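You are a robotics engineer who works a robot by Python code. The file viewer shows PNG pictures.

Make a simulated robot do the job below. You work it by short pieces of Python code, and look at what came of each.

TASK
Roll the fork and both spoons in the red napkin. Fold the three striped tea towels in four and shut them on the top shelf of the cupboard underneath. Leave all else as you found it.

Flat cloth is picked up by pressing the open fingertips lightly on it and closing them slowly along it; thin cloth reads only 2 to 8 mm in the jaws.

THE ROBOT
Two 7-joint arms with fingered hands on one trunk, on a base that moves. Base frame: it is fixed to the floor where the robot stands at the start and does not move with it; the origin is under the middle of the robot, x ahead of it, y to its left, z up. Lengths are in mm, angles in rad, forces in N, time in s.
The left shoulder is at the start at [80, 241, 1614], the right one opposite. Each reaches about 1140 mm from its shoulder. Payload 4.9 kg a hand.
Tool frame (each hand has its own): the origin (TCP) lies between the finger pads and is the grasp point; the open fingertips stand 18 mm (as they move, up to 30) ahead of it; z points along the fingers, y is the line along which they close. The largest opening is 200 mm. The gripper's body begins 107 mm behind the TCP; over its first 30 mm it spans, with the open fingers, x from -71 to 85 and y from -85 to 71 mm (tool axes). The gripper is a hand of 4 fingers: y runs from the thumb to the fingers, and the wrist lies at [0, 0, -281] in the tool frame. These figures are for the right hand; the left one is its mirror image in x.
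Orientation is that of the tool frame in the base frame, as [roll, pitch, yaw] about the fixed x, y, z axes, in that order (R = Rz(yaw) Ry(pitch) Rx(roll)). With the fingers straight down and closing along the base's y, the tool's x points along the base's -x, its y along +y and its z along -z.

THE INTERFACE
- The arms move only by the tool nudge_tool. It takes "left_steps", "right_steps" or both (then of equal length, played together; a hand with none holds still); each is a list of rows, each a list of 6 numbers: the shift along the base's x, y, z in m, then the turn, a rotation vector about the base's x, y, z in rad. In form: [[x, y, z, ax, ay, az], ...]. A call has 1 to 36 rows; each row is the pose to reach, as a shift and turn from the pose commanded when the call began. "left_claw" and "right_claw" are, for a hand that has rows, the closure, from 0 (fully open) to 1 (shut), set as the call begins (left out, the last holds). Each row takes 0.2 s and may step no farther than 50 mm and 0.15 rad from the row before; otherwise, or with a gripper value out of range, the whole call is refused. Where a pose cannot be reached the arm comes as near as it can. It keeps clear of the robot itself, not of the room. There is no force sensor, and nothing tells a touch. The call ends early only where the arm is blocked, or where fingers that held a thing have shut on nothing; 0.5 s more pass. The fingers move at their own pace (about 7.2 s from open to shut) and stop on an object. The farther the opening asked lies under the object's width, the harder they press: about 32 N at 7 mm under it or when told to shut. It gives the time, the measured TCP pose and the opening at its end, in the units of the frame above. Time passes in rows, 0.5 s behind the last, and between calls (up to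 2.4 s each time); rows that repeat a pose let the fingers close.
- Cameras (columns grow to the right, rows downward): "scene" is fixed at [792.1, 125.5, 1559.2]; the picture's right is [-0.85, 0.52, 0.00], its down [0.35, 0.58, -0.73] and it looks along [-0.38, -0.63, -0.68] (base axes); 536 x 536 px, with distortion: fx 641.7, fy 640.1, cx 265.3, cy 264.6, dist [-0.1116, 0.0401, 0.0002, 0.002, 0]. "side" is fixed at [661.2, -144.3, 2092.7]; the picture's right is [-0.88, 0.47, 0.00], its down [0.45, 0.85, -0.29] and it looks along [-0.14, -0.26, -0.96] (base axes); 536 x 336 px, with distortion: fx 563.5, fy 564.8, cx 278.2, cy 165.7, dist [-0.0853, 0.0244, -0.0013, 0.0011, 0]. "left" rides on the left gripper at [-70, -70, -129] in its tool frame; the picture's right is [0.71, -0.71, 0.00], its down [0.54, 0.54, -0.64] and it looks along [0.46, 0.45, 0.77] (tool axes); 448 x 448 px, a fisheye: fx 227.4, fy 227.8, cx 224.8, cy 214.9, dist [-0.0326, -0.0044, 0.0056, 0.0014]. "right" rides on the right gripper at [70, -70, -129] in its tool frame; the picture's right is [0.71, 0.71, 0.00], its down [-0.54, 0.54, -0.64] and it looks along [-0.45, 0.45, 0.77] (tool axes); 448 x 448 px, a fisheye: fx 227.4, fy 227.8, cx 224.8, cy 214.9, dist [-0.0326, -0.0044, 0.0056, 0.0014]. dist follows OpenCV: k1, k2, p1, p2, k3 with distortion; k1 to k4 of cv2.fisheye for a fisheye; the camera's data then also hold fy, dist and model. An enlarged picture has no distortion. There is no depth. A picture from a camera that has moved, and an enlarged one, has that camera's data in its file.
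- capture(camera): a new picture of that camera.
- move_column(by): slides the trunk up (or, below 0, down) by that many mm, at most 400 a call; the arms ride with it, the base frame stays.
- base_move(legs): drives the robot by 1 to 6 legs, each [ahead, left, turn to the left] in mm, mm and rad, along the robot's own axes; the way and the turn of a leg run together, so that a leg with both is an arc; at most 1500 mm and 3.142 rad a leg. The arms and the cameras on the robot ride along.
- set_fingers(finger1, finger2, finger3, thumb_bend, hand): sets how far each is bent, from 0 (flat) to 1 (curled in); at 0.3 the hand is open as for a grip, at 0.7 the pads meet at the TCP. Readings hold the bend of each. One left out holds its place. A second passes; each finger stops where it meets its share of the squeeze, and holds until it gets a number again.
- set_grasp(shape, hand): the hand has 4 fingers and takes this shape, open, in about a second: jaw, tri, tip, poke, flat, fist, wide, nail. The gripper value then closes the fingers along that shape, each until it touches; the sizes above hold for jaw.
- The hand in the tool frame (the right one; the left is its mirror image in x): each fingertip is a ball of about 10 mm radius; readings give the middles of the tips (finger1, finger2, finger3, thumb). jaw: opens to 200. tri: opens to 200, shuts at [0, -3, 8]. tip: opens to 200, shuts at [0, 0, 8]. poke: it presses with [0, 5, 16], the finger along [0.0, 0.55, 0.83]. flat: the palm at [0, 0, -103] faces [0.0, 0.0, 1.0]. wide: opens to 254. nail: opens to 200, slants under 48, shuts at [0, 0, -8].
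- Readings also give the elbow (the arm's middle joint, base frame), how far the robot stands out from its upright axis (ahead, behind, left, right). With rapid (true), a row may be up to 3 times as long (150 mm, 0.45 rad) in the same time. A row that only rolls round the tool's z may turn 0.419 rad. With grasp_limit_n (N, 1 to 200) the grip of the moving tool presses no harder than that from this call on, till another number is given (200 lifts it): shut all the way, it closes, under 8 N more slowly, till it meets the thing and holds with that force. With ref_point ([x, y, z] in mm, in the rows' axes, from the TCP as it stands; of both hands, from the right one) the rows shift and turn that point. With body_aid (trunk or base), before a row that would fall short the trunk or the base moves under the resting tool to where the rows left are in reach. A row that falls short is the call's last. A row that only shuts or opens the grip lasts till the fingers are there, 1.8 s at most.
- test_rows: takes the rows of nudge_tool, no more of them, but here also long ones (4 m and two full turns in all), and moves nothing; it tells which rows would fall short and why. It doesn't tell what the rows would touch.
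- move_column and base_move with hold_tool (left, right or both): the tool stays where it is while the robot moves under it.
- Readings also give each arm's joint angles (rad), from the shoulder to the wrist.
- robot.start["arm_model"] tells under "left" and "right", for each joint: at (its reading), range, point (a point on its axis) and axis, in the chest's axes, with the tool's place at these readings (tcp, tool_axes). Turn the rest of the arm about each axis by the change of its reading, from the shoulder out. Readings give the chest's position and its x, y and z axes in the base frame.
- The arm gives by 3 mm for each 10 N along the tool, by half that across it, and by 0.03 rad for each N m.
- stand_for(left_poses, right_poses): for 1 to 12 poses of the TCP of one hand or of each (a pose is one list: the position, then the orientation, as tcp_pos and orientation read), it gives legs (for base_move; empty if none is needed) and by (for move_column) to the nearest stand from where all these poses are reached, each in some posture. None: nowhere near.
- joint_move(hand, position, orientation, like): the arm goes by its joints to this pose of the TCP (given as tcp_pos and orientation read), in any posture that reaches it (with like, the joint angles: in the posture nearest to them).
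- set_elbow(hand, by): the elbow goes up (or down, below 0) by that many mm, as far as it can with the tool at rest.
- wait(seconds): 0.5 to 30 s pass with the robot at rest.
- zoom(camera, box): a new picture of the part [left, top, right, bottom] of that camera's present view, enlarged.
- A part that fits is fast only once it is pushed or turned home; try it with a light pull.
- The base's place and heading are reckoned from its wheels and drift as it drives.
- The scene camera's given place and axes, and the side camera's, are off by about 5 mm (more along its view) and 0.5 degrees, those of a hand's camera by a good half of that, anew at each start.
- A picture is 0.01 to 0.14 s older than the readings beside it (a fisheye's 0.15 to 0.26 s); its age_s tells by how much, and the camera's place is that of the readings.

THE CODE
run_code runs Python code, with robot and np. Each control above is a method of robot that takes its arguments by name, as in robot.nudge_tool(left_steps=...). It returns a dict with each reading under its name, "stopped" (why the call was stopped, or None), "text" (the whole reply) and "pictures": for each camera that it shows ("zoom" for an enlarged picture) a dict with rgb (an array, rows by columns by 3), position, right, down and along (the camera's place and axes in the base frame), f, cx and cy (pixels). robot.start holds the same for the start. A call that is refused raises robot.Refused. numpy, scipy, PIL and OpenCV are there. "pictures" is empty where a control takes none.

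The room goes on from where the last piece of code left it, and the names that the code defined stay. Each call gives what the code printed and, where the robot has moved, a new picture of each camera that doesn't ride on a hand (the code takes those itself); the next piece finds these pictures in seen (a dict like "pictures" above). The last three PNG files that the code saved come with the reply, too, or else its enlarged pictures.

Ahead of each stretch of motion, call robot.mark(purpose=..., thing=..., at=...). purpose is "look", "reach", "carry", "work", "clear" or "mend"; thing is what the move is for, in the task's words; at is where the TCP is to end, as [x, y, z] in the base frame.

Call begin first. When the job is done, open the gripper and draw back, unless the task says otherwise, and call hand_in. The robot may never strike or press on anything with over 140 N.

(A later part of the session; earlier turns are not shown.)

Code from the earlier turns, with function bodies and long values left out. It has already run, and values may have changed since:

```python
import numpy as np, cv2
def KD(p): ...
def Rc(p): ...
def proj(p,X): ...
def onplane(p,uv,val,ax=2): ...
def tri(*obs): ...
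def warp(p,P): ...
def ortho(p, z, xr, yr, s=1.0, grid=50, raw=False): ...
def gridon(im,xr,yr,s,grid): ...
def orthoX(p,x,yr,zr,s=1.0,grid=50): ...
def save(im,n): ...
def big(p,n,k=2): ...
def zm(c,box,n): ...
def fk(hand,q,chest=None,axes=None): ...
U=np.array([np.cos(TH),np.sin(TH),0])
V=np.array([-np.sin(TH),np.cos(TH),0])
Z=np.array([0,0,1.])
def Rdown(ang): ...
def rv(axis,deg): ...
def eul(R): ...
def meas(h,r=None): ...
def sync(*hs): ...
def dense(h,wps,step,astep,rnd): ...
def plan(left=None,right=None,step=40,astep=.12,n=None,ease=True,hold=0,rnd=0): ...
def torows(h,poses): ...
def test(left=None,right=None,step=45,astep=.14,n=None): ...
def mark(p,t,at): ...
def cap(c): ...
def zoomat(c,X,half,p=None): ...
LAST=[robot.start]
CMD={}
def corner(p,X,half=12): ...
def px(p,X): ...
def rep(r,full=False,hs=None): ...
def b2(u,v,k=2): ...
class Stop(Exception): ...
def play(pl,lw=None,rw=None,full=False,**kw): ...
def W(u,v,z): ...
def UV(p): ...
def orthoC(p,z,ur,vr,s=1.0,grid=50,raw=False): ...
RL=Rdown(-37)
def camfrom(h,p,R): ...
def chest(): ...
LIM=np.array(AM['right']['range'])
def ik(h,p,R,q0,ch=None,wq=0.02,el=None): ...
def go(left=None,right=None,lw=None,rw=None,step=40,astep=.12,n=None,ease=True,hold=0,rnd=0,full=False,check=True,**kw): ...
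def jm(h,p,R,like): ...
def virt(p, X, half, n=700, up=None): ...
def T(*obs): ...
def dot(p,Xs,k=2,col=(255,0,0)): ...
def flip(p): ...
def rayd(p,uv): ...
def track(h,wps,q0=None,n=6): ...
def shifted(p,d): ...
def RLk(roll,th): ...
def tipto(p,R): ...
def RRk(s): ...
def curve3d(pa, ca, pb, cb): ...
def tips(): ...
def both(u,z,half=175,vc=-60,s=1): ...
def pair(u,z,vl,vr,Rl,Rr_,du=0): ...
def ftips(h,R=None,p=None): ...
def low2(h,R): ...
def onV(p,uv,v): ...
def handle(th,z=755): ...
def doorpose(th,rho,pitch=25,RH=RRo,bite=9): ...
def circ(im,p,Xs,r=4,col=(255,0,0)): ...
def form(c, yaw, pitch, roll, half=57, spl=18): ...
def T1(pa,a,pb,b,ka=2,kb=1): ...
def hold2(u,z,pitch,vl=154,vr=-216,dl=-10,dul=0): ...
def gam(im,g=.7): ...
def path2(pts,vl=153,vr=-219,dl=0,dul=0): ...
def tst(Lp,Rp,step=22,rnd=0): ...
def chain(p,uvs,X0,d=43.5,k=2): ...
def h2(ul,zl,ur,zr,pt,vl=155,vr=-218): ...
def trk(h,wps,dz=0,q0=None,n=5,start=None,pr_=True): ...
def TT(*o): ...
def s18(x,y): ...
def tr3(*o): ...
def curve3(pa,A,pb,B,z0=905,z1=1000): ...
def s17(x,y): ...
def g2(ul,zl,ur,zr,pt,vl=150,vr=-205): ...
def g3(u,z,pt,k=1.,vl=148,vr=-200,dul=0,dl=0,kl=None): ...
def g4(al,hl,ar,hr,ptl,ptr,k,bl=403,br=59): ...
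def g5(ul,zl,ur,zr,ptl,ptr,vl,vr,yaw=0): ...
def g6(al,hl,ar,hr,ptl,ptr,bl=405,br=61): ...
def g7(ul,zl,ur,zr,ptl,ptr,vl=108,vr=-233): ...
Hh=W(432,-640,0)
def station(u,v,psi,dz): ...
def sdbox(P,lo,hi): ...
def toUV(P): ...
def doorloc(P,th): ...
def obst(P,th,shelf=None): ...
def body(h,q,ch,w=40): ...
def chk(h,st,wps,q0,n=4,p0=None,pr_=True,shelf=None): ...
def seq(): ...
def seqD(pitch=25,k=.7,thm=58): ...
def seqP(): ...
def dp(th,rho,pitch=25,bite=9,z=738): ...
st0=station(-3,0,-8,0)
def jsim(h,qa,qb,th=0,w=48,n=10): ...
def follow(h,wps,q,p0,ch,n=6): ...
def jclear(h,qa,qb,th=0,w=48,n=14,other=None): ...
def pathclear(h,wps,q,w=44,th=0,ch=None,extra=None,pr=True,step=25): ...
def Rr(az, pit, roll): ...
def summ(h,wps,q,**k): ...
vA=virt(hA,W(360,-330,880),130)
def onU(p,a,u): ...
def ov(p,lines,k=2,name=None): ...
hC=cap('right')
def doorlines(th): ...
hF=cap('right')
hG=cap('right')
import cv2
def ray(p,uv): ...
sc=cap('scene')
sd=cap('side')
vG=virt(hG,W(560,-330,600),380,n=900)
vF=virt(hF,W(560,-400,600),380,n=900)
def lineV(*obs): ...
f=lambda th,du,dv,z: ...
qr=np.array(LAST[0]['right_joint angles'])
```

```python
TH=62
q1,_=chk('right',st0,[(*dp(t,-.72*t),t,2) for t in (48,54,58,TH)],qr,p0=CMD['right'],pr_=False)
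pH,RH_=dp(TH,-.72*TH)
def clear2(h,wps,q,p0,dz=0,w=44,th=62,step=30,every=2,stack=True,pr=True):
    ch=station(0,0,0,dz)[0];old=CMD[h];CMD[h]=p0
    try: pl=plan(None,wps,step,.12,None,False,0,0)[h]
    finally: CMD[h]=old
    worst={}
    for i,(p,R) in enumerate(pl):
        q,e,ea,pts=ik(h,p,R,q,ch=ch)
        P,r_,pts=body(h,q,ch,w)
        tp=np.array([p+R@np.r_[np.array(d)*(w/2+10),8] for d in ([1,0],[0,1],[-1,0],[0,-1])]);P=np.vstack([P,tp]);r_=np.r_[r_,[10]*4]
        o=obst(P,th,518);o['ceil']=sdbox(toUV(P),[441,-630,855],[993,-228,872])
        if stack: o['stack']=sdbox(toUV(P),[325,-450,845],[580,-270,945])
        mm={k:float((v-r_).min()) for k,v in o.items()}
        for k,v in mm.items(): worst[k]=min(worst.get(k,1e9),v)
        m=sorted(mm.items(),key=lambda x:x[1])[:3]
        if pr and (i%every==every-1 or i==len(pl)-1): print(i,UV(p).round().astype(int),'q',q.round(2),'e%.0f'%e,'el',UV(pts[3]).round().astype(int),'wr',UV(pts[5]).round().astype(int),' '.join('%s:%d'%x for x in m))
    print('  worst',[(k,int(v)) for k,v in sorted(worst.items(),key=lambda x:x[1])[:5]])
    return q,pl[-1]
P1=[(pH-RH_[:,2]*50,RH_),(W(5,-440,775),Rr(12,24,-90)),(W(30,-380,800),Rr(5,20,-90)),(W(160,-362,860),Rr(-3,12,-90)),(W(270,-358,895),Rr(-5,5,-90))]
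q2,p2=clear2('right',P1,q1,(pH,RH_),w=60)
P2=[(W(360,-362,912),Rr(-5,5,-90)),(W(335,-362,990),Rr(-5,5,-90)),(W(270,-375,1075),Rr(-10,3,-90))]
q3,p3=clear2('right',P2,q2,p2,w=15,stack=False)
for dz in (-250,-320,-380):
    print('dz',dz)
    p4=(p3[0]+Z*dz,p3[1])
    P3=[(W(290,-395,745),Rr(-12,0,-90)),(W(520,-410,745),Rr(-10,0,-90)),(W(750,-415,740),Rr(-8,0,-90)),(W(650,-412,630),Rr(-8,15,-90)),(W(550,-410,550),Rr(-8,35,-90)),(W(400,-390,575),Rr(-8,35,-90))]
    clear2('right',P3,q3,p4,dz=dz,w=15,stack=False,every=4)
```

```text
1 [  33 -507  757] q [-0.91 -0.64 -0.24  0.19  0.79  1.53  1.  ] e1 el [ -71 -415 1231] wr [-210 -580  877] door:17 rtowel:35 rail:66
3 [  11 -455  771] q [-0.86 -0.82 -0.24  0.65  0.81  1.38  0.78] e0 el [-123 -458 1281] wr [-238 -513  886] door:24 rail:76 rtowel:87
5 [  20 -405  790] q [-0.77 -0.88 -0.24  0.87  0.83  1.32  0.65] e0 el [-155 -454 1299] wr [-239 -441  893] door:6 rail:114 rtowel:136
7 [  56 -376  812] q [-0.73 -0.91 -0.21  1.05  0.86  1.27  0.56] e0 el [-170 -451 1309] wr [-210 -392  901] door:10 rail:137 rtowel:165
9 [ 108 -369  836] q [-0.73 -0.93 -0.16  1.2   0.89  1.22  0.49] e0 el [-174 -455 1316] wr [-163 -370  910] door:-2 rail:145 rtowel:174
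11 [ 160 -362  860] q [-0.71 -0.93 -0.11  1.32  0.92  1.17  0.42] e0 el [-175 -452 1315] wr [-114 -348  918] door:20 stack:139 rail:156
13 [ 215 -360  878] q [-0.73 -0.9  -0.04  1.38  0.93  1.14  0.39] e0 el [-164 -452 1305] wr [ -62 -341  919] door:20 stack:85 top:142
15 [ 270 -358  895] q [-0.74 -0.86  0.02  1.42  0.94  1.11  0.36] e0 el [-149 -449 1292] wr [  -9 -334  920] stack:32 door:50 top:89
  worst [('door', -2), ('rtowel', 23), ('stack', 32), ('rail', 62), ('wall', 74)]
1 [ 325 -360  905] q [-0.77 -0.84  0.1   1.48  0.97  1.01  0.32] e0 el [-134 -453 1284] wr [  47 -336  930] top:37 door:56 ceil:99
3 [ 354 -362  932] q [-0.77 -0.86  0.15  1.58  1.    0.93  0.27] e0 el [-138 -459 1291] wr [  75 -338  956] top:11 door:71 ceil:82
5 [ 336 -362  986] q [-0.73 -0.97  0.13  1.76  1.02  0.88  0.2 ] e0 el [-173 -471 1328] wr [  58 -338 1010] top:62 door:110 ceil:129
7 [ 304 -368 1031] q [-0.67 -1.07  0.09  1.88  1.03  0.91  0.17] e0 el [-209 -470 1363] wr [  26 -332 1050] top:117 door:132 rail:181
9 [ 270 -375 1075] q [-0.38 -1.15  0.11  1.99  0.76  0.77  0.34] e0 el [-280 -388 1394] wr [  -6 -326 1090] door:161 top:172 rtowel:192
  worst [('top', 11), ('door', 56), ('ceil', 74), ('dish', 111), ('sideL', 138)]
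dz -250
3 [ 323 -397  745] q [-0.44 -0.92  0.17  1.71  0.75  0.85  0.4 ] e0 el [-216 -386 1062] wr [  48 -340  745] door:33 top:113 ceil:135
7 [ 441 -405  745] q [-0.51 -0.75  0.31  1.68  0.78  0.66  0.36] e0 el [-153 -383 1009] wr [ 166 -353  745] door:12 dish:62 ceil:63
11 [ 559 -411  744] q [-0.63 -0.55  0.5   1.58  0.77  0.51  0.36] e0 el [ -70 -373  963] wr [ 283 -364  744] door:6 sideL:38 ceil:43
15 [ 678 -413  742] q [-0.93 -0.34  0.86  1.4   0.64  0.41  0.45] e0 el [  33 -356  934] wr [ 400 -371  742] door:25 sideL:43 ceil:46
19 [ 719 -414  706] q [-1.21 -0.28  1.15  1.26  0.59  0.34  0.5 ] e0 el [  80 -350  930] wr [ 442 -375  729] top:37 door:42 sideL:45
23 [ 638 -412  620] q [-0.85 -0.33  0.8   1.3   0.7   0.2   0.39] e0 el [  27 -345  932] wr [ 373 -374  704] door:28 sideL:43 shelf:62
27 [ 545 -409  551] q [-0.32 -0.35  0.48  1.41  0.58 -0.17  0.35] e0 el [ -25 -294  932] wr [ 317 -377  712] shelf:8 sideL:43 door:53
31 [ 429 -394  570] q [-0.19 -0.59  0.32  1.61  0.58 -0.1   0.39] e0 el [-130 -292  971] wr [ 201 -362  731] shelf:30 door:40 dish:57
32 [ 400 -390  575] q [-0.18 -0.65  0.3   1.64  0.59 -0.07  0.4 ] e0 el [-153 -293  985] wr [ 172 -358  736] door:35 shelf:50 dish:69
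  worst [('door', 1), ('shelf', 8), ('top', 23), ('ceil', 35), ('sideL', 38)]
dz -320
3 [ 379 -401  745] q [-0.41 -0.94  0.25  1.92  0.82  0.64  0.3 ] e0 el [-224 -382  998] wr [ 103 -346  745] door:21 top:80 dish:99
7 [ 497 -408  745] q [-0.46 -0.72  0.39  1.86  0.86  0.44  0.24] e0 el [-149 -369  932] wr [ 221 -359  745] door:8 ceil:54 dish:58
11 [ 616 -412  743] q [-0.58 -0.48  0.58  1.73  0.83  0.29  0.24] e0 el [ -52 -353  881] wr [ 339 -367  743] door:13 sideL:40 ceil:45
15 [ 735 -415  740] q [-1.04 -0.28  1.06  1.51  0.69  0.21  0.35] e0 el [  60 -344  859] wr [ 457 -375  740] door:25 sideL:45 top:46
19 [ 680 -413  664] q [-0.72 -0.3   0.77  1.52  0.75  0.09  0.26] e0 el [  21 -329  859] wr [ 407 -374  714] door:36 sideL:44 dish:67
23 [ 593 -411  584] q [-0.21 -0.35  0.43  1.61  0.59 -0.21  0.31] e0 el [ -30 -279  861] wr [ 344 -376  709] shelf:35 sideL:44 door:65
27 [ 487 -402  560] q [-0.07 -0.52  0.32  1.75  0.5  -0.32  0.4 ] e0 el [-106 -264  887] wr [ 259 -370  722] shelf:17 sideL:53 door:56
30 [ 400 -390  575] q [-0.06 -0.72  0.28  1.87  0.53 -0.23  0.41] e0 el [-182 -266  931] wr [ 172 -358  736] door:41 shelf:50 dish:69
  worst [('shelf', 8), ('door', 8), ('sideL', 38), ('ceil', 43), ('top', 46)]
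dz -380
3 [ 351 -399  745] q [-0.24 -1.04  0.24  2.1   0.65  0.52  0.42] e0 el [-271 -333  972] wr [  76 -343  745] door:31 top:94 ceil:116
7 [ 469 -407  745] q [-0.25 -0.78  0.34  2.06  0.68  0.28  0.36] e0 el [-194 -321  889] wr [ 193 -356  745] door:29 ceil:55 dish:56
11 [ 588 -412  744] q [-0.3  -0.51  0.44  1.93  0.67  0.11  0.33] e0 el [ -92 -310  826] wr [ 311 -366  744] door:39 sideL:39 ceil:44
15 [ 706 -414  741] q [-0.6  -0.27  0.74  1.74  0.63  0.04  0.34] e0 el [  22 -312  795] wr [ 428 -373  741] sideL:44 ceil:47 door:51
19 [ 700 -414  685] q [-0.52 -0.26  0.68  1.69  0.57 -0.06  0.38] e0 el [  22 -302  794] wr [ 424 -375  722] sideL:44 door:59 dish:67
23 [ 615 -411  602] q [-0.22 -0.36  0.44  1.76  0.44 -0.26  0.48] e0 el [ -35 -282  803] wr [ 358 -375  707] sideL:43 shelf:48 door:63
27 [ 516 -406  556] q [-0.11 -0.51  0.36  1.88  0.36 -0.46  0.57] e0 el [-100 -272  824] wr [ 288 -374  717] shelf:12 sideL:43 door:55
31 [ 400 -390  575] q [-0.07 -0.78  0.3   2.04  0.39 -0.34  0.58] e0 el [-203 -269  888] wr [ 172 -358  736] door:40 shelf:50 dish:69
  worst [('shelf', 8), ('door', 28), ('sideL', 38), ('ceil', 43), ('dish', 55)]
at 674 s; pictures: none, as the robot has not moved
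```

```python
def toolpt(a,plane_ax,val,k=2):
    # right hand camera in tool frame
    p=dict(position=np.array([70.,-70,-129]),right=np.array([.7071,.7071,0]),down=np.array([-.5417,.5417,-.6428]),along=np.array([-.4545,.4545,.766]),f=227.4,fy=227.8,cx=224.8,cy=214.9,dist=hC['dist'],model='fisheye')
    d=ray(p,b2(*a) if k==2 else a)[0];return (p['position']+d*(val-p['position'][plane_ax])/d[plane_ax]).round(1)
print('w52 thumb',[toolpt(a,0,12) for a in [(238,322),(347,322)]],toolpt((378,328),0,0))
print('w0 thumb',[toolpt(a,0,12) for a in [(318,377),(408,372)]])
print(robot.start.keys())
st=robot.start['pictures'];print(st.keys(),robot.start['right_gripper_width'],robot.start['right_bend'],robot.start['right_fingertips'])
if 'right' in st: big(st['right'],'st_r')
```

```text
w52 thumb [array([ 12. , -74.9, -49. ]), array([ 12. , -51.7, -18.9])] [  0.  -36.3  14.9]
w0 thumb [array([ 12. , -53.1, -47.7]), array([ 12. , -29. , -19.7])]
dict_keys(['stopped', 'text', 't', 'left_tcp_pos', 'left_orientation', 'left_gripper_width', 'left_shape', 'left_bend', 'left_fingertips', 'left_joint angles', 'left_elbow', 'right_tcp_pos', 'right_orientation', 'right_gripper_width', 'right_shape', 'right_bend', 'right_fingertips', 'right_joint angles', 'right_elbow', 'trunk travel left (down, up)', 'robot x, y, heading', 'stands out', 'chest position', 'chest axes', 'pictures', 'arm_model'])
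dict_keys(['scene', 'right', 'left', 'side']) 199.9 [0.3, 0.3, 0.3, 0.3] [[108.7, -0.5, 8.8], [0.0, 108.9, 8.0], [-108.8, -0.4, 8.3], [0.0, -110.4, 7.7]]
at 674 s; pictures: st_r.png
```

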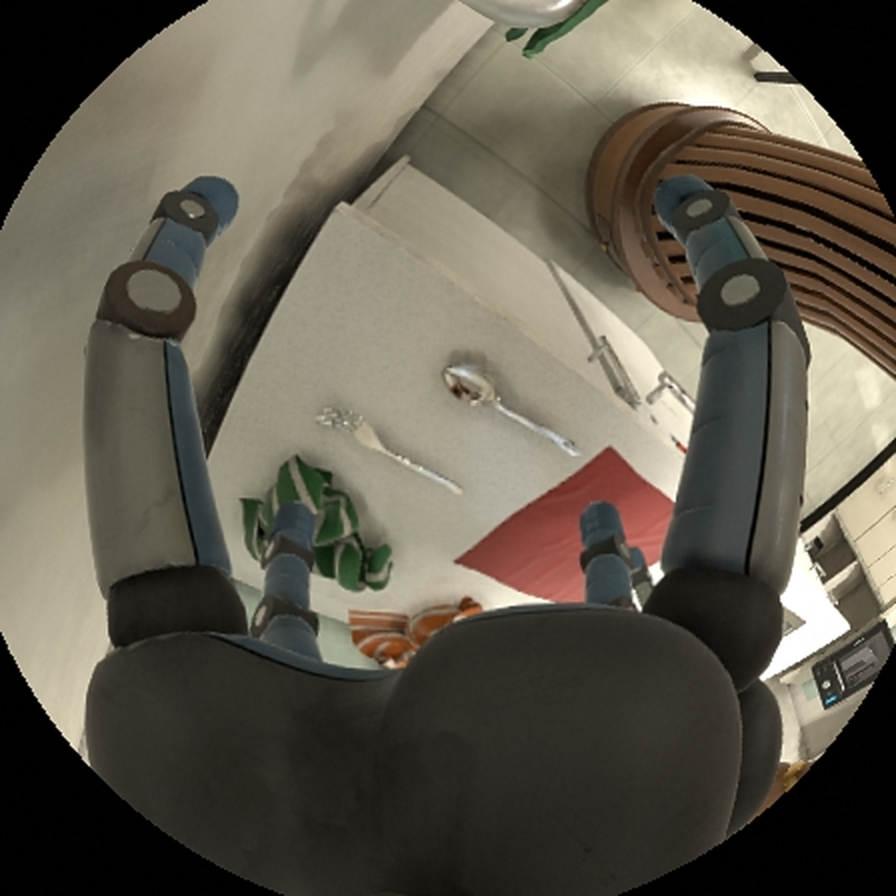

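```python
print('w200 thumb',[toolpt(a,0,12) for a in [(153,293),(192,207)]])
TH=64
rf=lambda t:-30.24-(t-42)*.9
wp=[dp(t,rf(t)) for t in (45,48,51,54,57,60,62,TH)]
r=go(right=wp,n=11,full=True)
hH=cap('right');ov(hH,doorlines(TH),2,'ovH')
```

```text
w200 thumb [array([ 12. , -92.9, -58.4]), array([  12. , -106.8,  -21.1])]
t=676.9 stopped=None
 r [145.4, -498.2, 733.6] err [0.1, 0.2, -0.2] 0.3deg w=0.6 elbow [-23.0, -477.0, 1246.0] q [-1.18, -0.7, -0.12, 0.48, 0.85, 1.34, 0.91]
    tips [[9.2, -0.3, 7.9], [-0.3, 10.4, 8.6], [-9.0, 0.1, 8.4], [-0.1, -10.0, 8.7]] bend [0.7, 0.7, 0.7, 0.69]
at 677 s; pictures: scene, side, ovH.png
```

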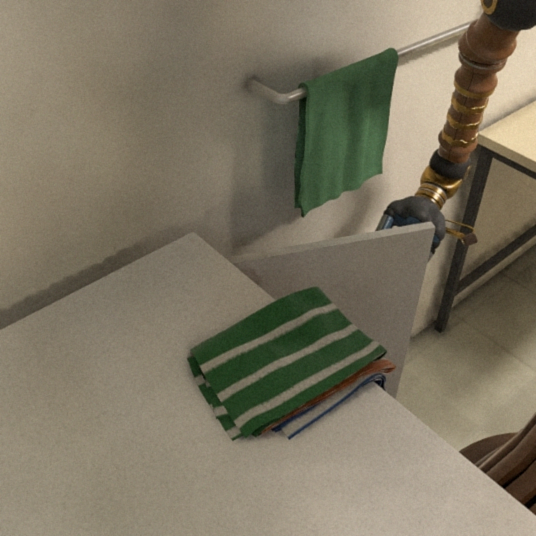

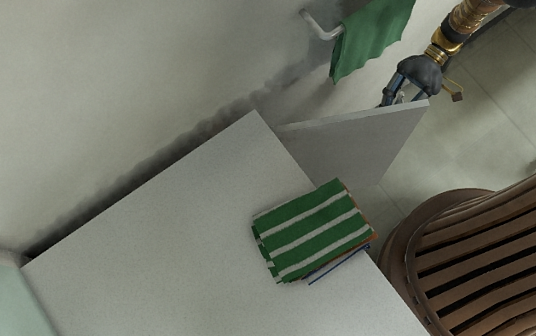

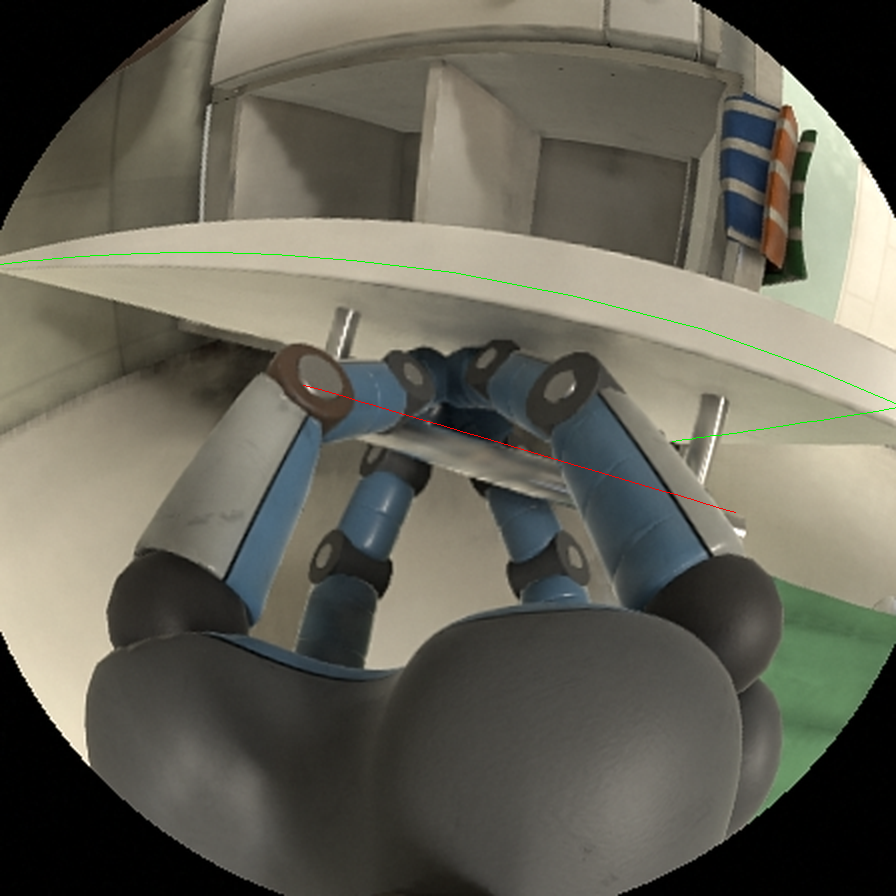

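```python
sc=cap('scene');sd=cap('side')
print([UV(onplane(sc,a,872)).round() for a in [(432,222),(434,227)]],[UV(onplane(sd,a,872)).round() for a in [(427,99),(429,105)]])
for th in (64,65,66,67): print(th,f(th,-9,427,872),f(th,9,427,872))
vH=virt(hH,W(360,-370,895),130,n=900);save(vH['rgb'],'vH')
zs=zoomat('scene',W(400,-360,915),150);zd=zoomat('side',W(400,-360,915),150)
print(type(zs), zs['rgb'].shape if isinstance(zs,dict) else None)
save(zs['rgb'],'zs');save(zd['rgb'],'zd')
```

```text
[array([  42., -460.,  872.]), array([  50., -449.,  872.])] [array([  36., -460.,  872.]), array([  43., -446.,  872.])]
64 [  44.3 -460.9  872. ] [  52.2 -444.7  872. ]
65 [  41.2 -467.7  872. ] [  48.8 -451.4  872. ]
66 [  38.3 -474.5  872. ] [  45.6 -458.1  872. ]
67 [  35.4 -481.4  872. ] [  42.5 -464.9  872. ]
<class 'dict'> (536, 536, 3)
at 677 s; pictures: vH.png, zs.png, zd.png
```

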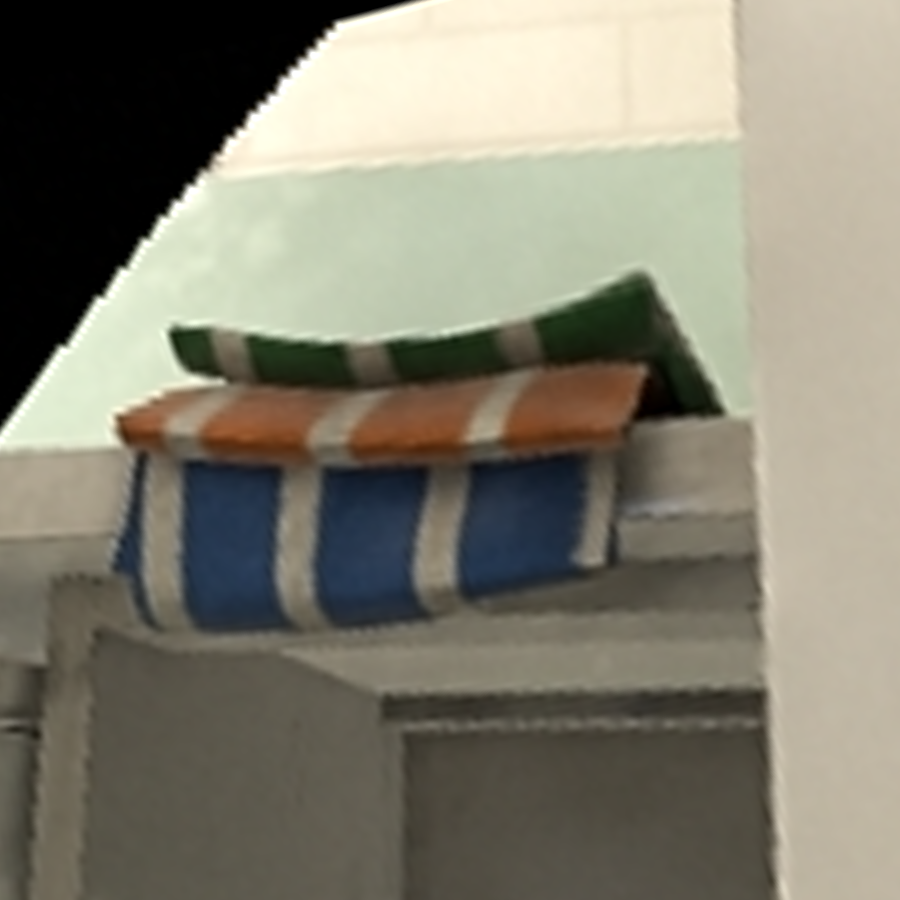

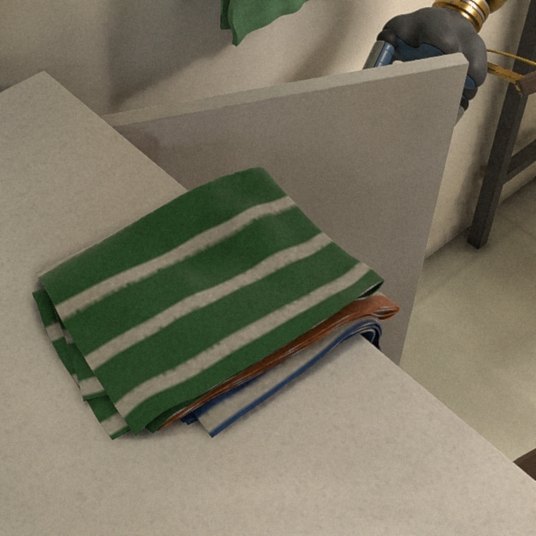

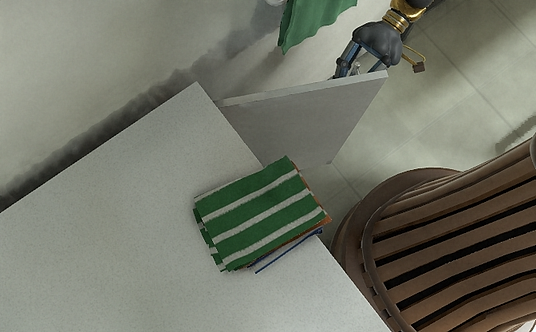

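```python
def tt(*o):
    r_=tri(*o);return UV(r_[0]).round(),r_[1]
print('green Lcorner',tt((vH,(172,327)),(zs,(383,282))))
print('green s1',tt((vH,(228,330)),(zs,(364,264))))
print('green s2',tt((vH,(366,342)),(zs,(328,236))))
print('green s3',tt((vH,(515,318)),(zs,(291,201))))
print('green Rcorner',tt((vH,(642,271)),(zs,(263,167))))
print('orange Lcorner',tt((vH,(118,425)),(zs,(399,310))))
print('orange s1..3 (vA)',tt((vH,(183,447)),(vA,(297,330))),tt((vH,(328,458)),(vA,(424,335))),tt((vH,(487,452)),(vA,(532,328))),tt((vH,(625,440)),(vA,(598,320))))
print('blue s1,s2',tt((vH,(172,630)),(vA,(255,450))),tt((vH,(308,629)),(vA,(364,440))))
print('blue bottom on u=362',[onU(vH,a,362) for a in [(172,630),(308,629),(440,612),(600,567)]])
print('slab edges in vH',onU(vH,(700,421),382),onU(vH,(700,515),382),onU(vH,(50,450),382),onU(vH,(50,538),382))
print('far: green',[UV(onplane(zs,a,z)).round() for a,z in [((38,277),925),((135,434),922),((112,439),914),((33,292),914)]],'blue',UV(onplane(zs,(213,437),915)).round(),'orange',UV(onplane(zs,(160,429),917)).round())
```

```text
green Lcorner (array([ 361., -284.,  938.]), [0.0, 0.0])
green s1 (array([ 357., -304.,  935.]), [1.2, 1.2])
green s2 (array([ 351., -346.,  926.]), [0.5, 0.5])
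green s3 (array([ 349., -390.,  929.]), [1.6, 1.6])
green Rcorner (array([ 346., -425.,  939.]), [2.8, 2.8])
orange Lcorner (array([ 347., -274.,  904.]), [0.4, 0.4])
orange s1..3 (vA) (array([ 337., -297.,  893.]), [0.5, 0.5]) (array([ 330., -342.,  888.]), [0.9, 0.9]) (array([ 326., -387.,  887.]), [1.7, 1.7]) (array([ 326., -423.,  888.]), [1.0, 1.0])
blue s1,s2 (array([ 358., -290.,  846.]), [2.0, 2.0]) (array([ 354., -332.,  845.]), [1.9, 1.9])
blue bottom on u=362 [array([ 362. , -287.3,  845.1]), array([ 362. , -328.3,  844.4]), array([ 362. , -366.8,  848.4]), array([ 362. , -412.3,  859.9])]
slab edges in vH [ 382.  -441.3  906.1] [ 382.  -440.2  877.8] [ 382.  -236.3  906.3] [ 382.  -238.2  877.7]
far: green [array([ 542., -452.,  925.]), array([ 567., -307.,  922.]), array([ 578., -318.,  914.]), array([ 549., -451.,  914.])] blue [ 526. -276.  915.] orange [ 550. -302.  917.]
at 677 s; pictures: none, as the robot has not moved
```

```python
qr=np.array(LAST[0]['right_joint angles']);pH,RH_=CMD['right']
print(UV(pH),(RH_[:,2]@np.array([U,V,Z]).T).round(2))
P1=[(pH-RH_[:,2]*48+Z*8,RH_),(W(-5,-470,800),Rr(10,24,-90)),(W(-5,-385,830),Rr(4,20,-90)),(W(50,-345,850),Rr(-2,14,-90)),(W(170,-345,858),Rr(-5,5,-90)),(W(260,-348,856),Rr(-5,-3,-90))]
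q2,p2=clear2('right',P1,qr,CMD['right'],w=40,th=64,step=20)
pL2=W(595,20,1370);RL2=rv(V,-62)@RL
print(tst([(pL2,RL2)],P1,35))
print(robot.test_rows(right_steps=torows('right',P1))['text'][:300])
```

```text
[  74.6 -513.8  733.8] [ 0.88  0.22 -0.42]
1 [  42 -522  756] q [-0.91 -0.63 -0.21  0.19  0.8   1.52  1.03] e1 el [ -68 -416 1230] wr [-204 -583  876] door:19 rtowel:25 rail:64
3 [  19 -504  776] q [-0.81 -0.57 -0.25  0.03  0.77  1.62  1.07] e6 el [ -70 -381 1216] wr [-235 -564  883] door:14 rtowel:44 rail:89
5 [  -1 -476  796] q [-0.71 -0.57 -0.27  0.03  0.75  1.68  1.04] e17 el [ -84 -366 1217] wr [-265 -533  883] door:24 rtowel:68 rail:111
7 [  -5 -440  811] q [-0.62 -0.55 -0.3   0.03  0.74  1.73  1.01] e27 el [ -90 -344 1213] wr [-280 -490  874] door:21 rtowel:103 rail:145
9 [  -5 -402  824] q [-0.51 -0.53 -0.33  0.03  0.72  1.78  0.97] e36 el [ -93 -320 1208] wr [-290 -442  864] door:36 rtowel:142 table:157
11 [  12 -373  836] q [-0.42 -0.49 -0.35  0.03  0.71  1.82  0.95] e44 el [ -87 -298 1202] wr [-282 -398  850] door:47 table:157 rtowel:170
13 [  43 -350  847] q [-0.35 -0.45 -0.36  0.03  0.72  1.85  0.92] e51 el [ -72 -278 1194] wr [-256 -358  831] door:63 table:172 rtowel:192
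15 [  80 -345  852] q [-0.35 -0.39 -0.35  0.03  0.74  1.87  0.92] e54 el [ -51 -272 1186] wr [-219 -345  814] door:42 rtowel:198 table:202
17 [ 120 -345  855] q [-0.39 -0.34 -0.33  0.03  0.77  1.87  0.91] e56 el [ -29 -269 1180] wr [-177 -340  799] door:32 stack:182 rtowel:199
19 [ 160 -345  857] q [-0.43 -0.29 -0.3   0.03  0.81  1.87  0.91] e56 el [  -6 -265 1174] wr [-133 -334  786] door:40 stack:142 top:199
21 [ 200 -346  857] q [-0.52 -0.24 -0.25  0.03  0.87  1.86  0.9 ] e52 el [  16 -263 1170] wr [ -88 -333  775] door:35 stack:104 top:161
23 [ 240 -347  856] q [-0.66 -0.2  -0.18  0.03  0.94  1.85  0.9 ] e46 el [  38 -262 1168] wr [ -43 -333  767] door:45 stack:65 top:122
24 [ 260 -348  856] q [-0.75 -0.18 -0.13  0.03  0.98  1.85  0.89] e43 el [  49 -261 1167] wr [ -21 -333  764] stack:44 door:54 top:103
  worst [('door', 7), ('rtowel', 20), ('stack', 44), ('rail', 64), ('wall', 74)]
left hand would fall short: row 6, 7, 8 (row 6: joint 4 at its end (1 is at the shoulder); short by 7.0 mm and 0.017 rad; another posture of the arm reaches the last pose; with body_aid the robot looks for a place from which the rows are in reach)
every row is in reach
right fingertips at the last pose, as now bent (base frame): [[313.0, -302.0, 863.0], [314.0, -315.0, 863.0], [315.0, -315.0, 851.0], [314.0, -301.0, 849.0]]
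at 677 s; pictures: scene, side
```

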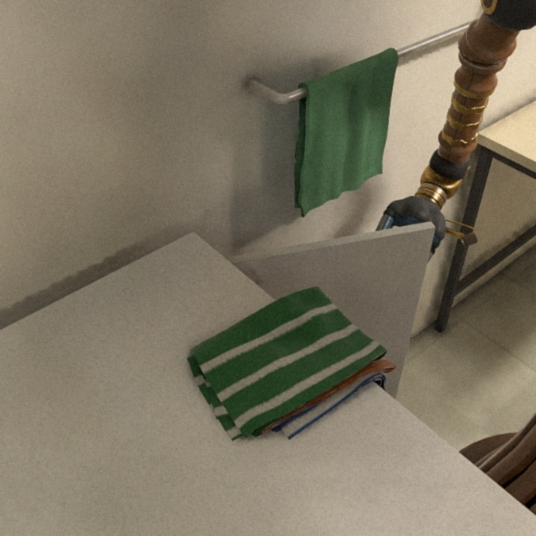

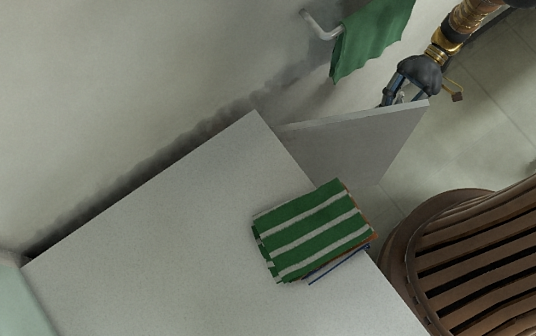

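```python
P1=[(pH-RH_[:,2]*24+Z*8,Rr(13,27,-90)),(W(22,-522,780),Rr(11,30,-90)),(W(-8,-470,815),Rr(7,29,-90)),(W(-5,-385,845),Rr(2,24,-90)),(W(50,-345,860),Rr(-3,16,-90)),(W(170,-343,862),Rr(-5,6,-90)),(W(260,-346,858),Rr(-5,-2,-90))]
q2,p2=clear2('right',P1,qr,CMD['right'],w=40,th=64,step=20)
for tg,pit in (((640,20,1360),-60),((660,30,1360),-60),((650,0,1350),-55)):
    pL2=W(*tg);RL2=rv(V,pit)@RL
    print(tg,tst([(pL2,RL2)],P1,35))
```

```text
1 [  45 -520  759] q [-0.98 -0.82 -0.18  0.6   0.86  1.32  0.87] e0 el [ -94 -482 1281] wr [-197 -574  890] door:15 rtowel:22 rail:31
3 [  19 -516  784] q [-0.95 -0.96 -0.19  0.83  0.88  1.24  0.78] e0 el [-124 -512 1324] wr [-221 -561  924] rail:22 door:23 rtowel:32
5 [   2 -487  804] q [-0.89 -1.02 -0.2   0.98  0.89  1.21  0.7 ] e0 el [-152 -512 1346] wr [-240 -522  941] door:18 rail:44 rtowel:61
7 [  -7 -454  821] q [-0.83 -1.06 -0.22  1.08  0.9   1.2   0.62] e0 el [-175 -504 1359] wr [-254 -480  953] door:24 rail:73 rtowel:95
9 [  -6 -417  834] q [-0.77 -1.06 -0.24  1.16  0.9   1.21  0.56] e0 el [-194 -488 1363] wr [-258 -434  956] door:29 rail:106 rtowel:132
11 [  -1 -382  846] q [-0.7  -1.06 -0.26  1.21  0.89  1.22  0.5 ] e0 el [-209 -469 1362] wr [-258 -389  958] door:45 rail:139 rtowel:168
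13 [  30 -360  855] q [-0.66 -1.03 -0.25  1.24  0.89  1.25  0.46] e0 el [-211 -451 1348] wr [-235 -354  946] door:54 rail:162 rtowel:190
15 [  64 -345  860] q [-0.63 -0.98 -0.23  1.25  0.89  1.27  0.44] e0 el [-207 -436 1333] wr [-207 -330  932] door:57 rail:176 rtowel:206
17 [ 103 -344  861] q [-0.64 -0.94 -0.2   1.25  0.89  1.28  0.43] e0 el [-193 -433 1317] wr [-171 -326  917] door:42 rail:177 stack:198
19 [ 142 -344  862] q [-0.65 -0.89 -0.16  1.24  0.89  1.28  0.43] e0 el [-178 -428 1301] wr [-134 -322  902] door:52 stack:159 rail:176
21 [ 182 -343  862] q [-0.67 -0.83 -0.12  1.21  0.88  1.29  0.44] e0 el [-159 -422 1283] wr [ -97 -319  886] door:45 stack:121 rail:176
23 [ 221 -345  860] q [-0.7  -0.77 -0.07  1.16  0.87  1.32  0.46] e0 el [-135 -415 1264] wr [ -59 -320  867] door:52 stack:83 top:140
25 [ 260 -346  858] q [-0.73 -0.69 -0.02  1.1   0.86  1.34  0.48] e0 el [-109 -407 1244] wr [ -20 -322  848] stack:45 door:64 top:102
  worst [('door', 5), ('rtowel', 19), ('rail', 21), ('stack', 45), ('wall', 81)]
(640, 20, 1360) every row is in reach
(660, 30, 1360) every row is in reach
(650, 0, 1350) every row is in reach
at 677 s; pictures: scene, side
```

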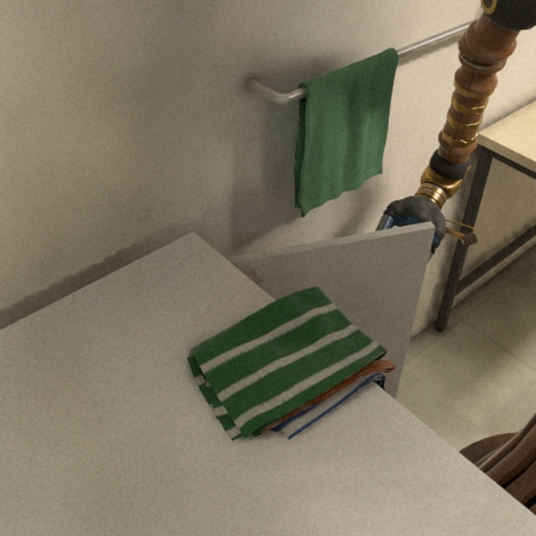

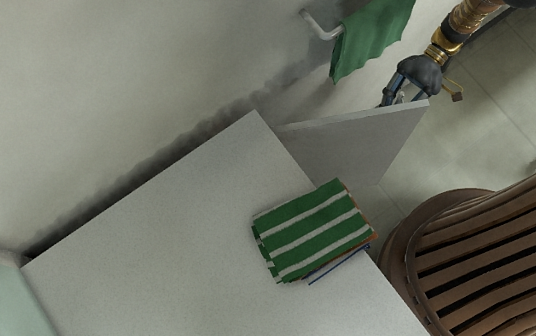

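```python
nrm=rv(Z,64)@(-U)
p_0=pH+nrm*5-RH_[:,2]*3
mark('clear','cupboard door handle',p_0-RH_[:,2]*50)
r=go(right=[(p_0,RH_)],rw=40,n=5,ease=False)
P1=[(p_0-RH_[:,2]*24+Z*6,Rr(13,26,-90)),(W(20,-520,778),Rr(9,28,-90)),(W(-10,-470,812),Rr(6,28,-90)),(W(-5,-385,845),Rr(2,24,-90)),(W(50,-345,860),Rr(-3,16,-90)),(W(170,-343,862),Rr(-5,6,-90)),(W(250,-346,858),Rr(-5,-2,-90))]
pL2=W(640,20,1360);RL2=rv(V,-60)@RL
mark('reach','striped tea towels',W(362,-352,915))
r=go(left=[(pL2,RL2)],right=P1,step=30,full=True)
hI=cap('right');big(hI,'hI')
```

```text
t=678.4 stopped=None
 r [142.3, -503.0, 735.3] err [1.0, 1.1, 0.2] 0.7deg w=40.5 elbow [-23.0, -470.0, 1241.0] q [-1.17, -0.68, -0.12, 0.43, 0.84, 1.37, 0.94]
t=682.7 stopped=None
 l [631.3, 109.1, 1359.6] err [0.3, 0.2, -0.4] 0.3deg w=47.0 elbow [166.0, 203.0, 1174.0] q [-0.36, 0.12, -0.14, 2.46, -0.53, -1.62, -0.45]
    tips [[-34.1, 0.1, 8.4], [0.0, 33.9, 8.0], [33.1, -0.3, 8.3], [-0.3, -33.7, 7.8]] bend [0.6, 0.61, 0.6, 0.61]
 r [296.0, -307.3, 858.2] err [0.3, 0.5, 0.2] 0.2deg w=39.5 elbow [-75.0, -433.0, 1238.0] q [-0.89, -0.67, 0.0, 1.13, 0.88, 1.31, 0.44]
    tips [[29.8, 1.0, 9.8], [0.3, 28.9, 7.3], [-28.2, -0.3, 7.9], [1.1, -30.1, 7.9]] bend [0.62, 0.62, 0.62, 0.62]
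at 683 s; pictures: scene, side, hI.png
```

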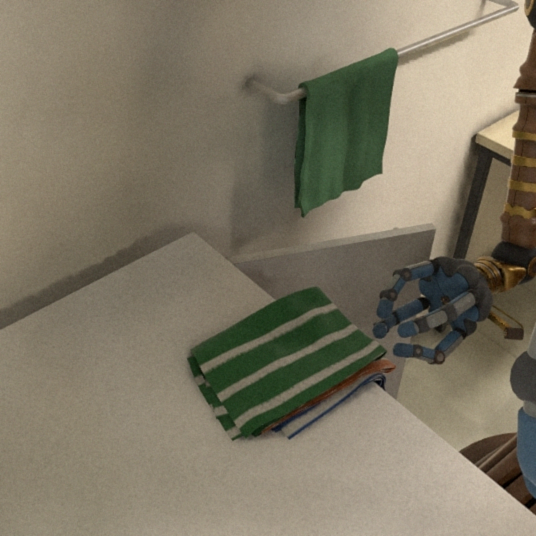

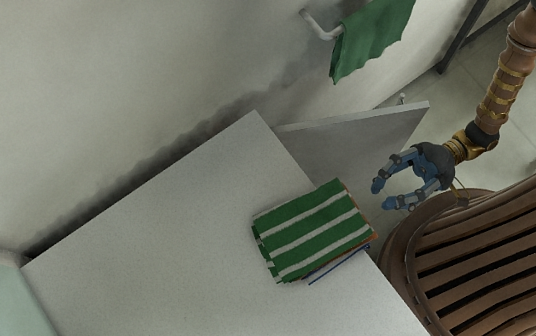

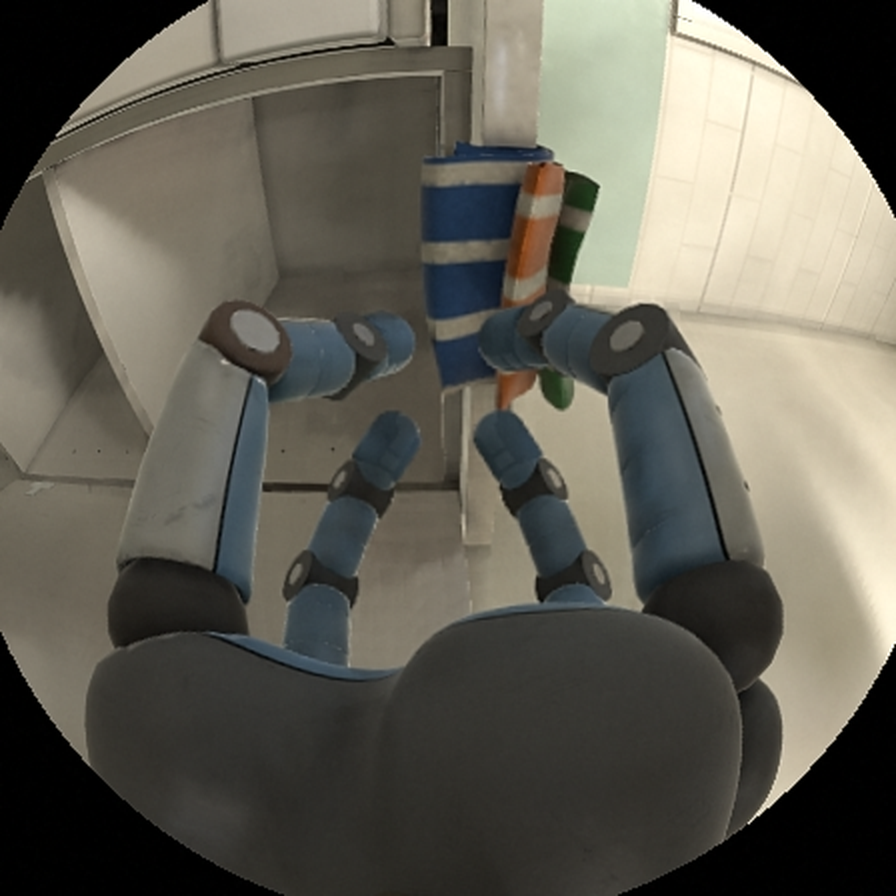

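```python
r=robot.set_fingers(finger1=0.18,finger2=0.18,hand='right');rep(r,True,hs=['right']);print(r['text'][-400:])
print(UV(ftips('right')))
hJ=cap('right');big(hJ,'hJ')
vI=virt(hI,W(360,-350,880),110,n=900);save(vI['rgb'],'vI')
```

```text
t=684.0 stopped=None
 r [296.1, -307.5, 858.1] err [0.4, 0.3, 0.1] 0.2deg w=75.0 elbow [-75.0, -433.0, 1238.0] q [-0.89, -0.68, 0.0, 1.13, 0.88, 1.31, 0.44]
    tips [[85.0, 0.1, 13.8], [-0.5, 82.5, 13.4], [-28.2, -0.3, 7.9], [1.1, -30.1, 7.9]] bend [0.4, 0.4, 0.62, 0.62]
, 82.5, 13.4], [-28.2, -0.3, 7.9], [1.1, -30.1, 7.9]]
right_joint angles: [-0.892, -0.675, 0.0, 1.129, 0.878, 1.307, 0.436]
right_elbow: [-75.0, -433.0, 1238.0]
trunk travel left (down, up): [-632.0, 208.0]
robot x, y, heading: [-3.2, -0.6, 0.0]
stands out: [670.0, 300.0, 340.0, 520.0]
chest position: [2.1, -2.0, 1613.2]
chest axes: [[1.0, 0.0, -0.0013], [0.0, 1.0, 0.0012], [0.0013, -0.0012, 1.0]]
[[ 266.9 -287.2  918.6]
 [ 256.2 -405.5  916.4]
 [ 256.8 -366.4  838.1]
 [ 260.5 -324.8  837.8]]
at 684 s; pictures: scene, side, hJ.png, vI.png
```

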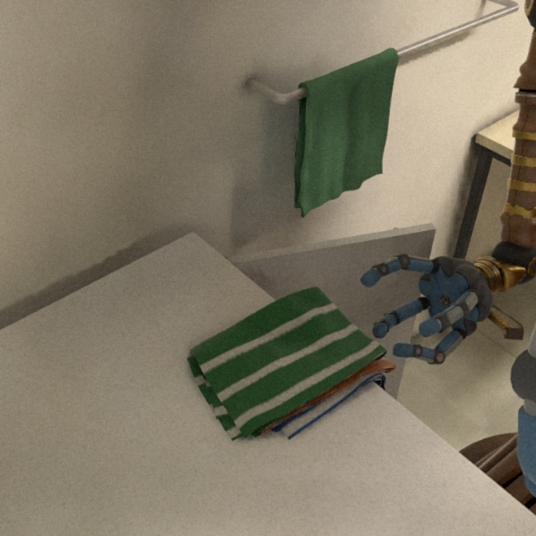

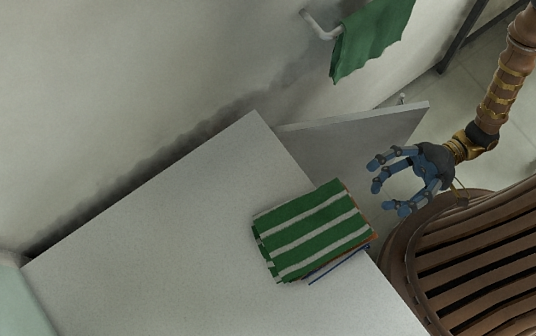

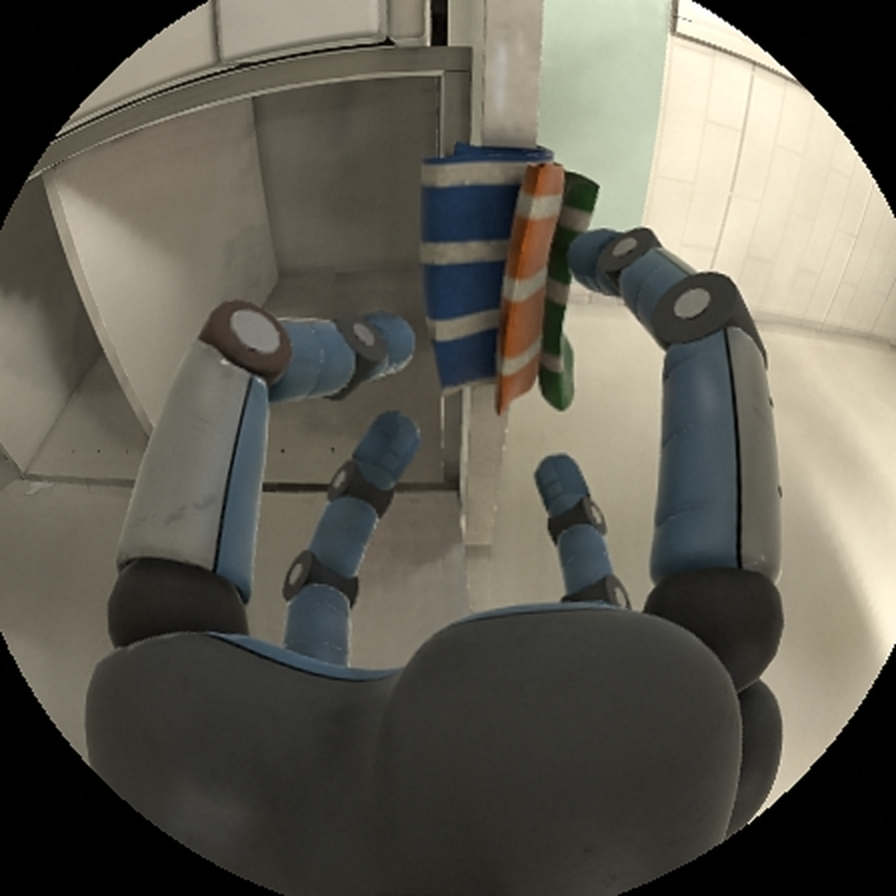

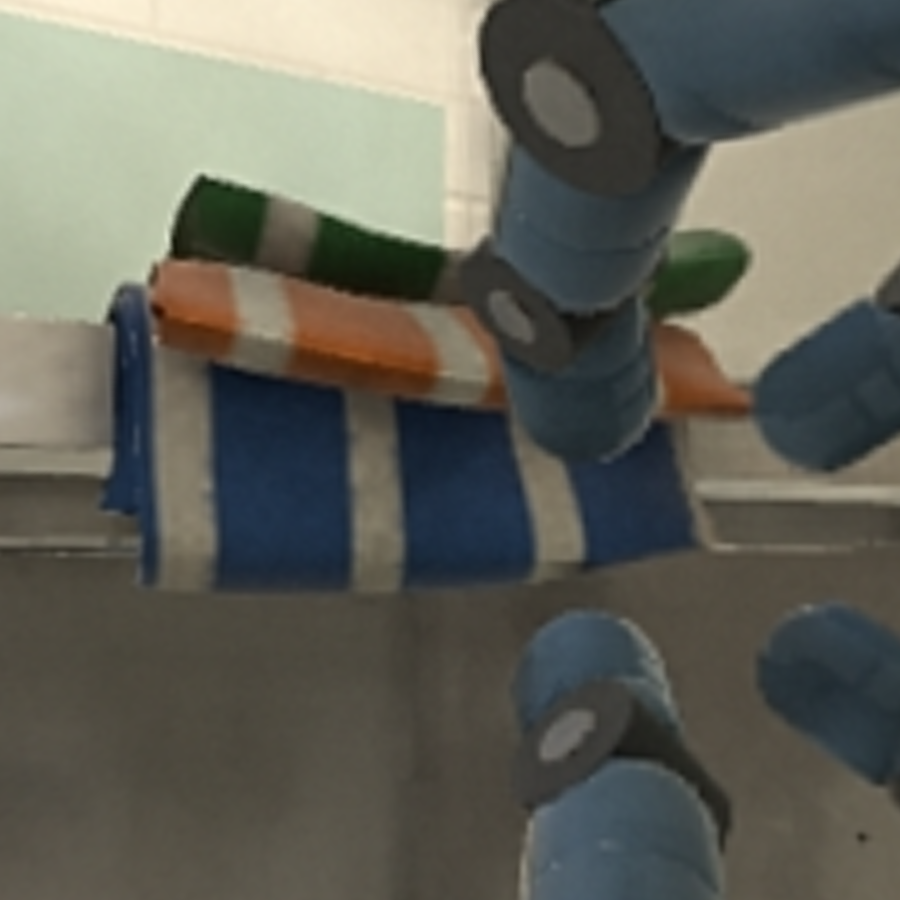

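```python
rc=robot.capture(camera='right');print([k for k in rc.keys()])
hK=rc['pictures']['right'];big(hK,'hK')
if 'right_fingertips' in rc: print(rc['right_fingertips'],rc['right_bend'],rc['t'])
print('blue s1,s2,s3 bottom',tt((vH,(172,630)),(vI,(186,590))),tt((vH,(308,629)),(vI,(378,592))),tt((vH,(440,612)),(vI,(560,580))),tt((vH,(607,567)),(vI,(708,547))))
print('orange',tt((vH,(183,447)),(vI,(260,368))),tt((vH,(328,458)),(vI,(462,402))))
print('green',tt((vH,(172,327)),(vI,(203,176))),tt((vH,(228,330)),(vI,(293,202))))
print('slab',lineV((vH,(50,450)),(vI,(50,318))),lineV((vH,(50,538)),(vI,(50,447))),lineV((vA,(100,288)),(vI,(50,318))),lineV((vA,(100,372)),(vI,(50,447))))
```

```text
['stopped', 'text', 'taken', 'pictures']
blue s1,s2,s3 bottom (array([ 363., -287.,  846.]), [0.8, 0.8]) (array([ 357., -330.,  845.]), [1.1, 1.1]) (array([ 344., -370.,  847.]), [1.4, 1.4]) (array([ 344., -416.,  857.]), [0.1, 0.1])
orange (array([ 340., -296.,  893.]), [0.8, 0.8]) (array([ 335., -340.,  888.]), [0.0, 0.0])
green (array([ 353., -286.,  936.]), [0.6, 0.6]) (array([ 349., -306.,  932.]), [0.3, 0.3])
slab [419.  916.2] [390.3 879.4] [371.1 905.6] [374.4 877.7]
at 684 s; pictures: hK.png
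```

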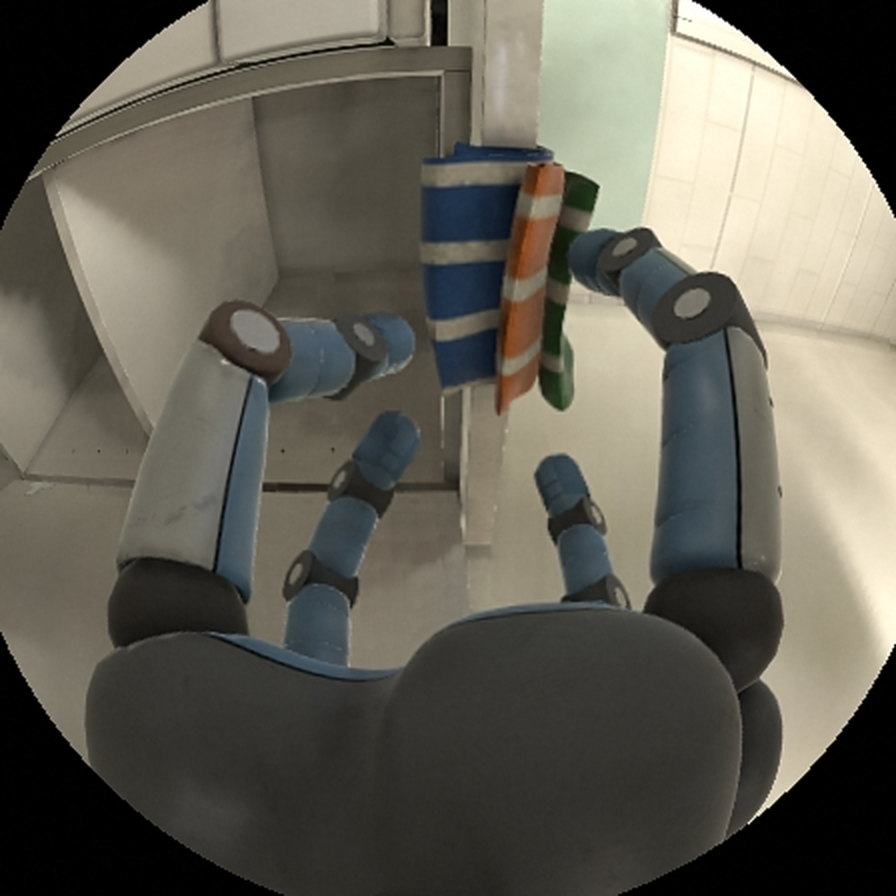

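```python
lowt=np.array([-14.6,-14.9,8.])  # middle of the two lower tips in the tool frame
def lo(u,v,z,pit,az=-5):
    R=Rr(az,pit,-90);return (W(u,v,z)-R@lowt,R)
r=go(right=[lo(292,-347,831,-5)],n=4,full=True)
print(UV(ftips('right')))
hK=cap('right');big(hK,'hK')
```

```text
t=685.2 stopped=None
 r [328.3, -303.7, 850.8] err [0.6, 0.0, -0.3] 0.3deg w=116.5 elbow [-48.0, -413.0, 1219.0] q [-0.92, -0.59, 0.06, 1.02, 0.84, 1.34, 0.48]
    tips [[127.9, -0.5, -1.2], [-0.8, 128.3, -1.6], [-28.2, -0.3, 7.9], [1.1, -30.1, 7.9]] bend [0.18, 0.18, 0.62, 0.62]
[[ 281.1 -255.1  940.7]
 [ 264.9 -436.5  940.8]
 [ 290.1 -366.9  831.7]
 [ 293.8 -325.2  831.3]]
at 685 s; pictures: scene, side, hK.png
```

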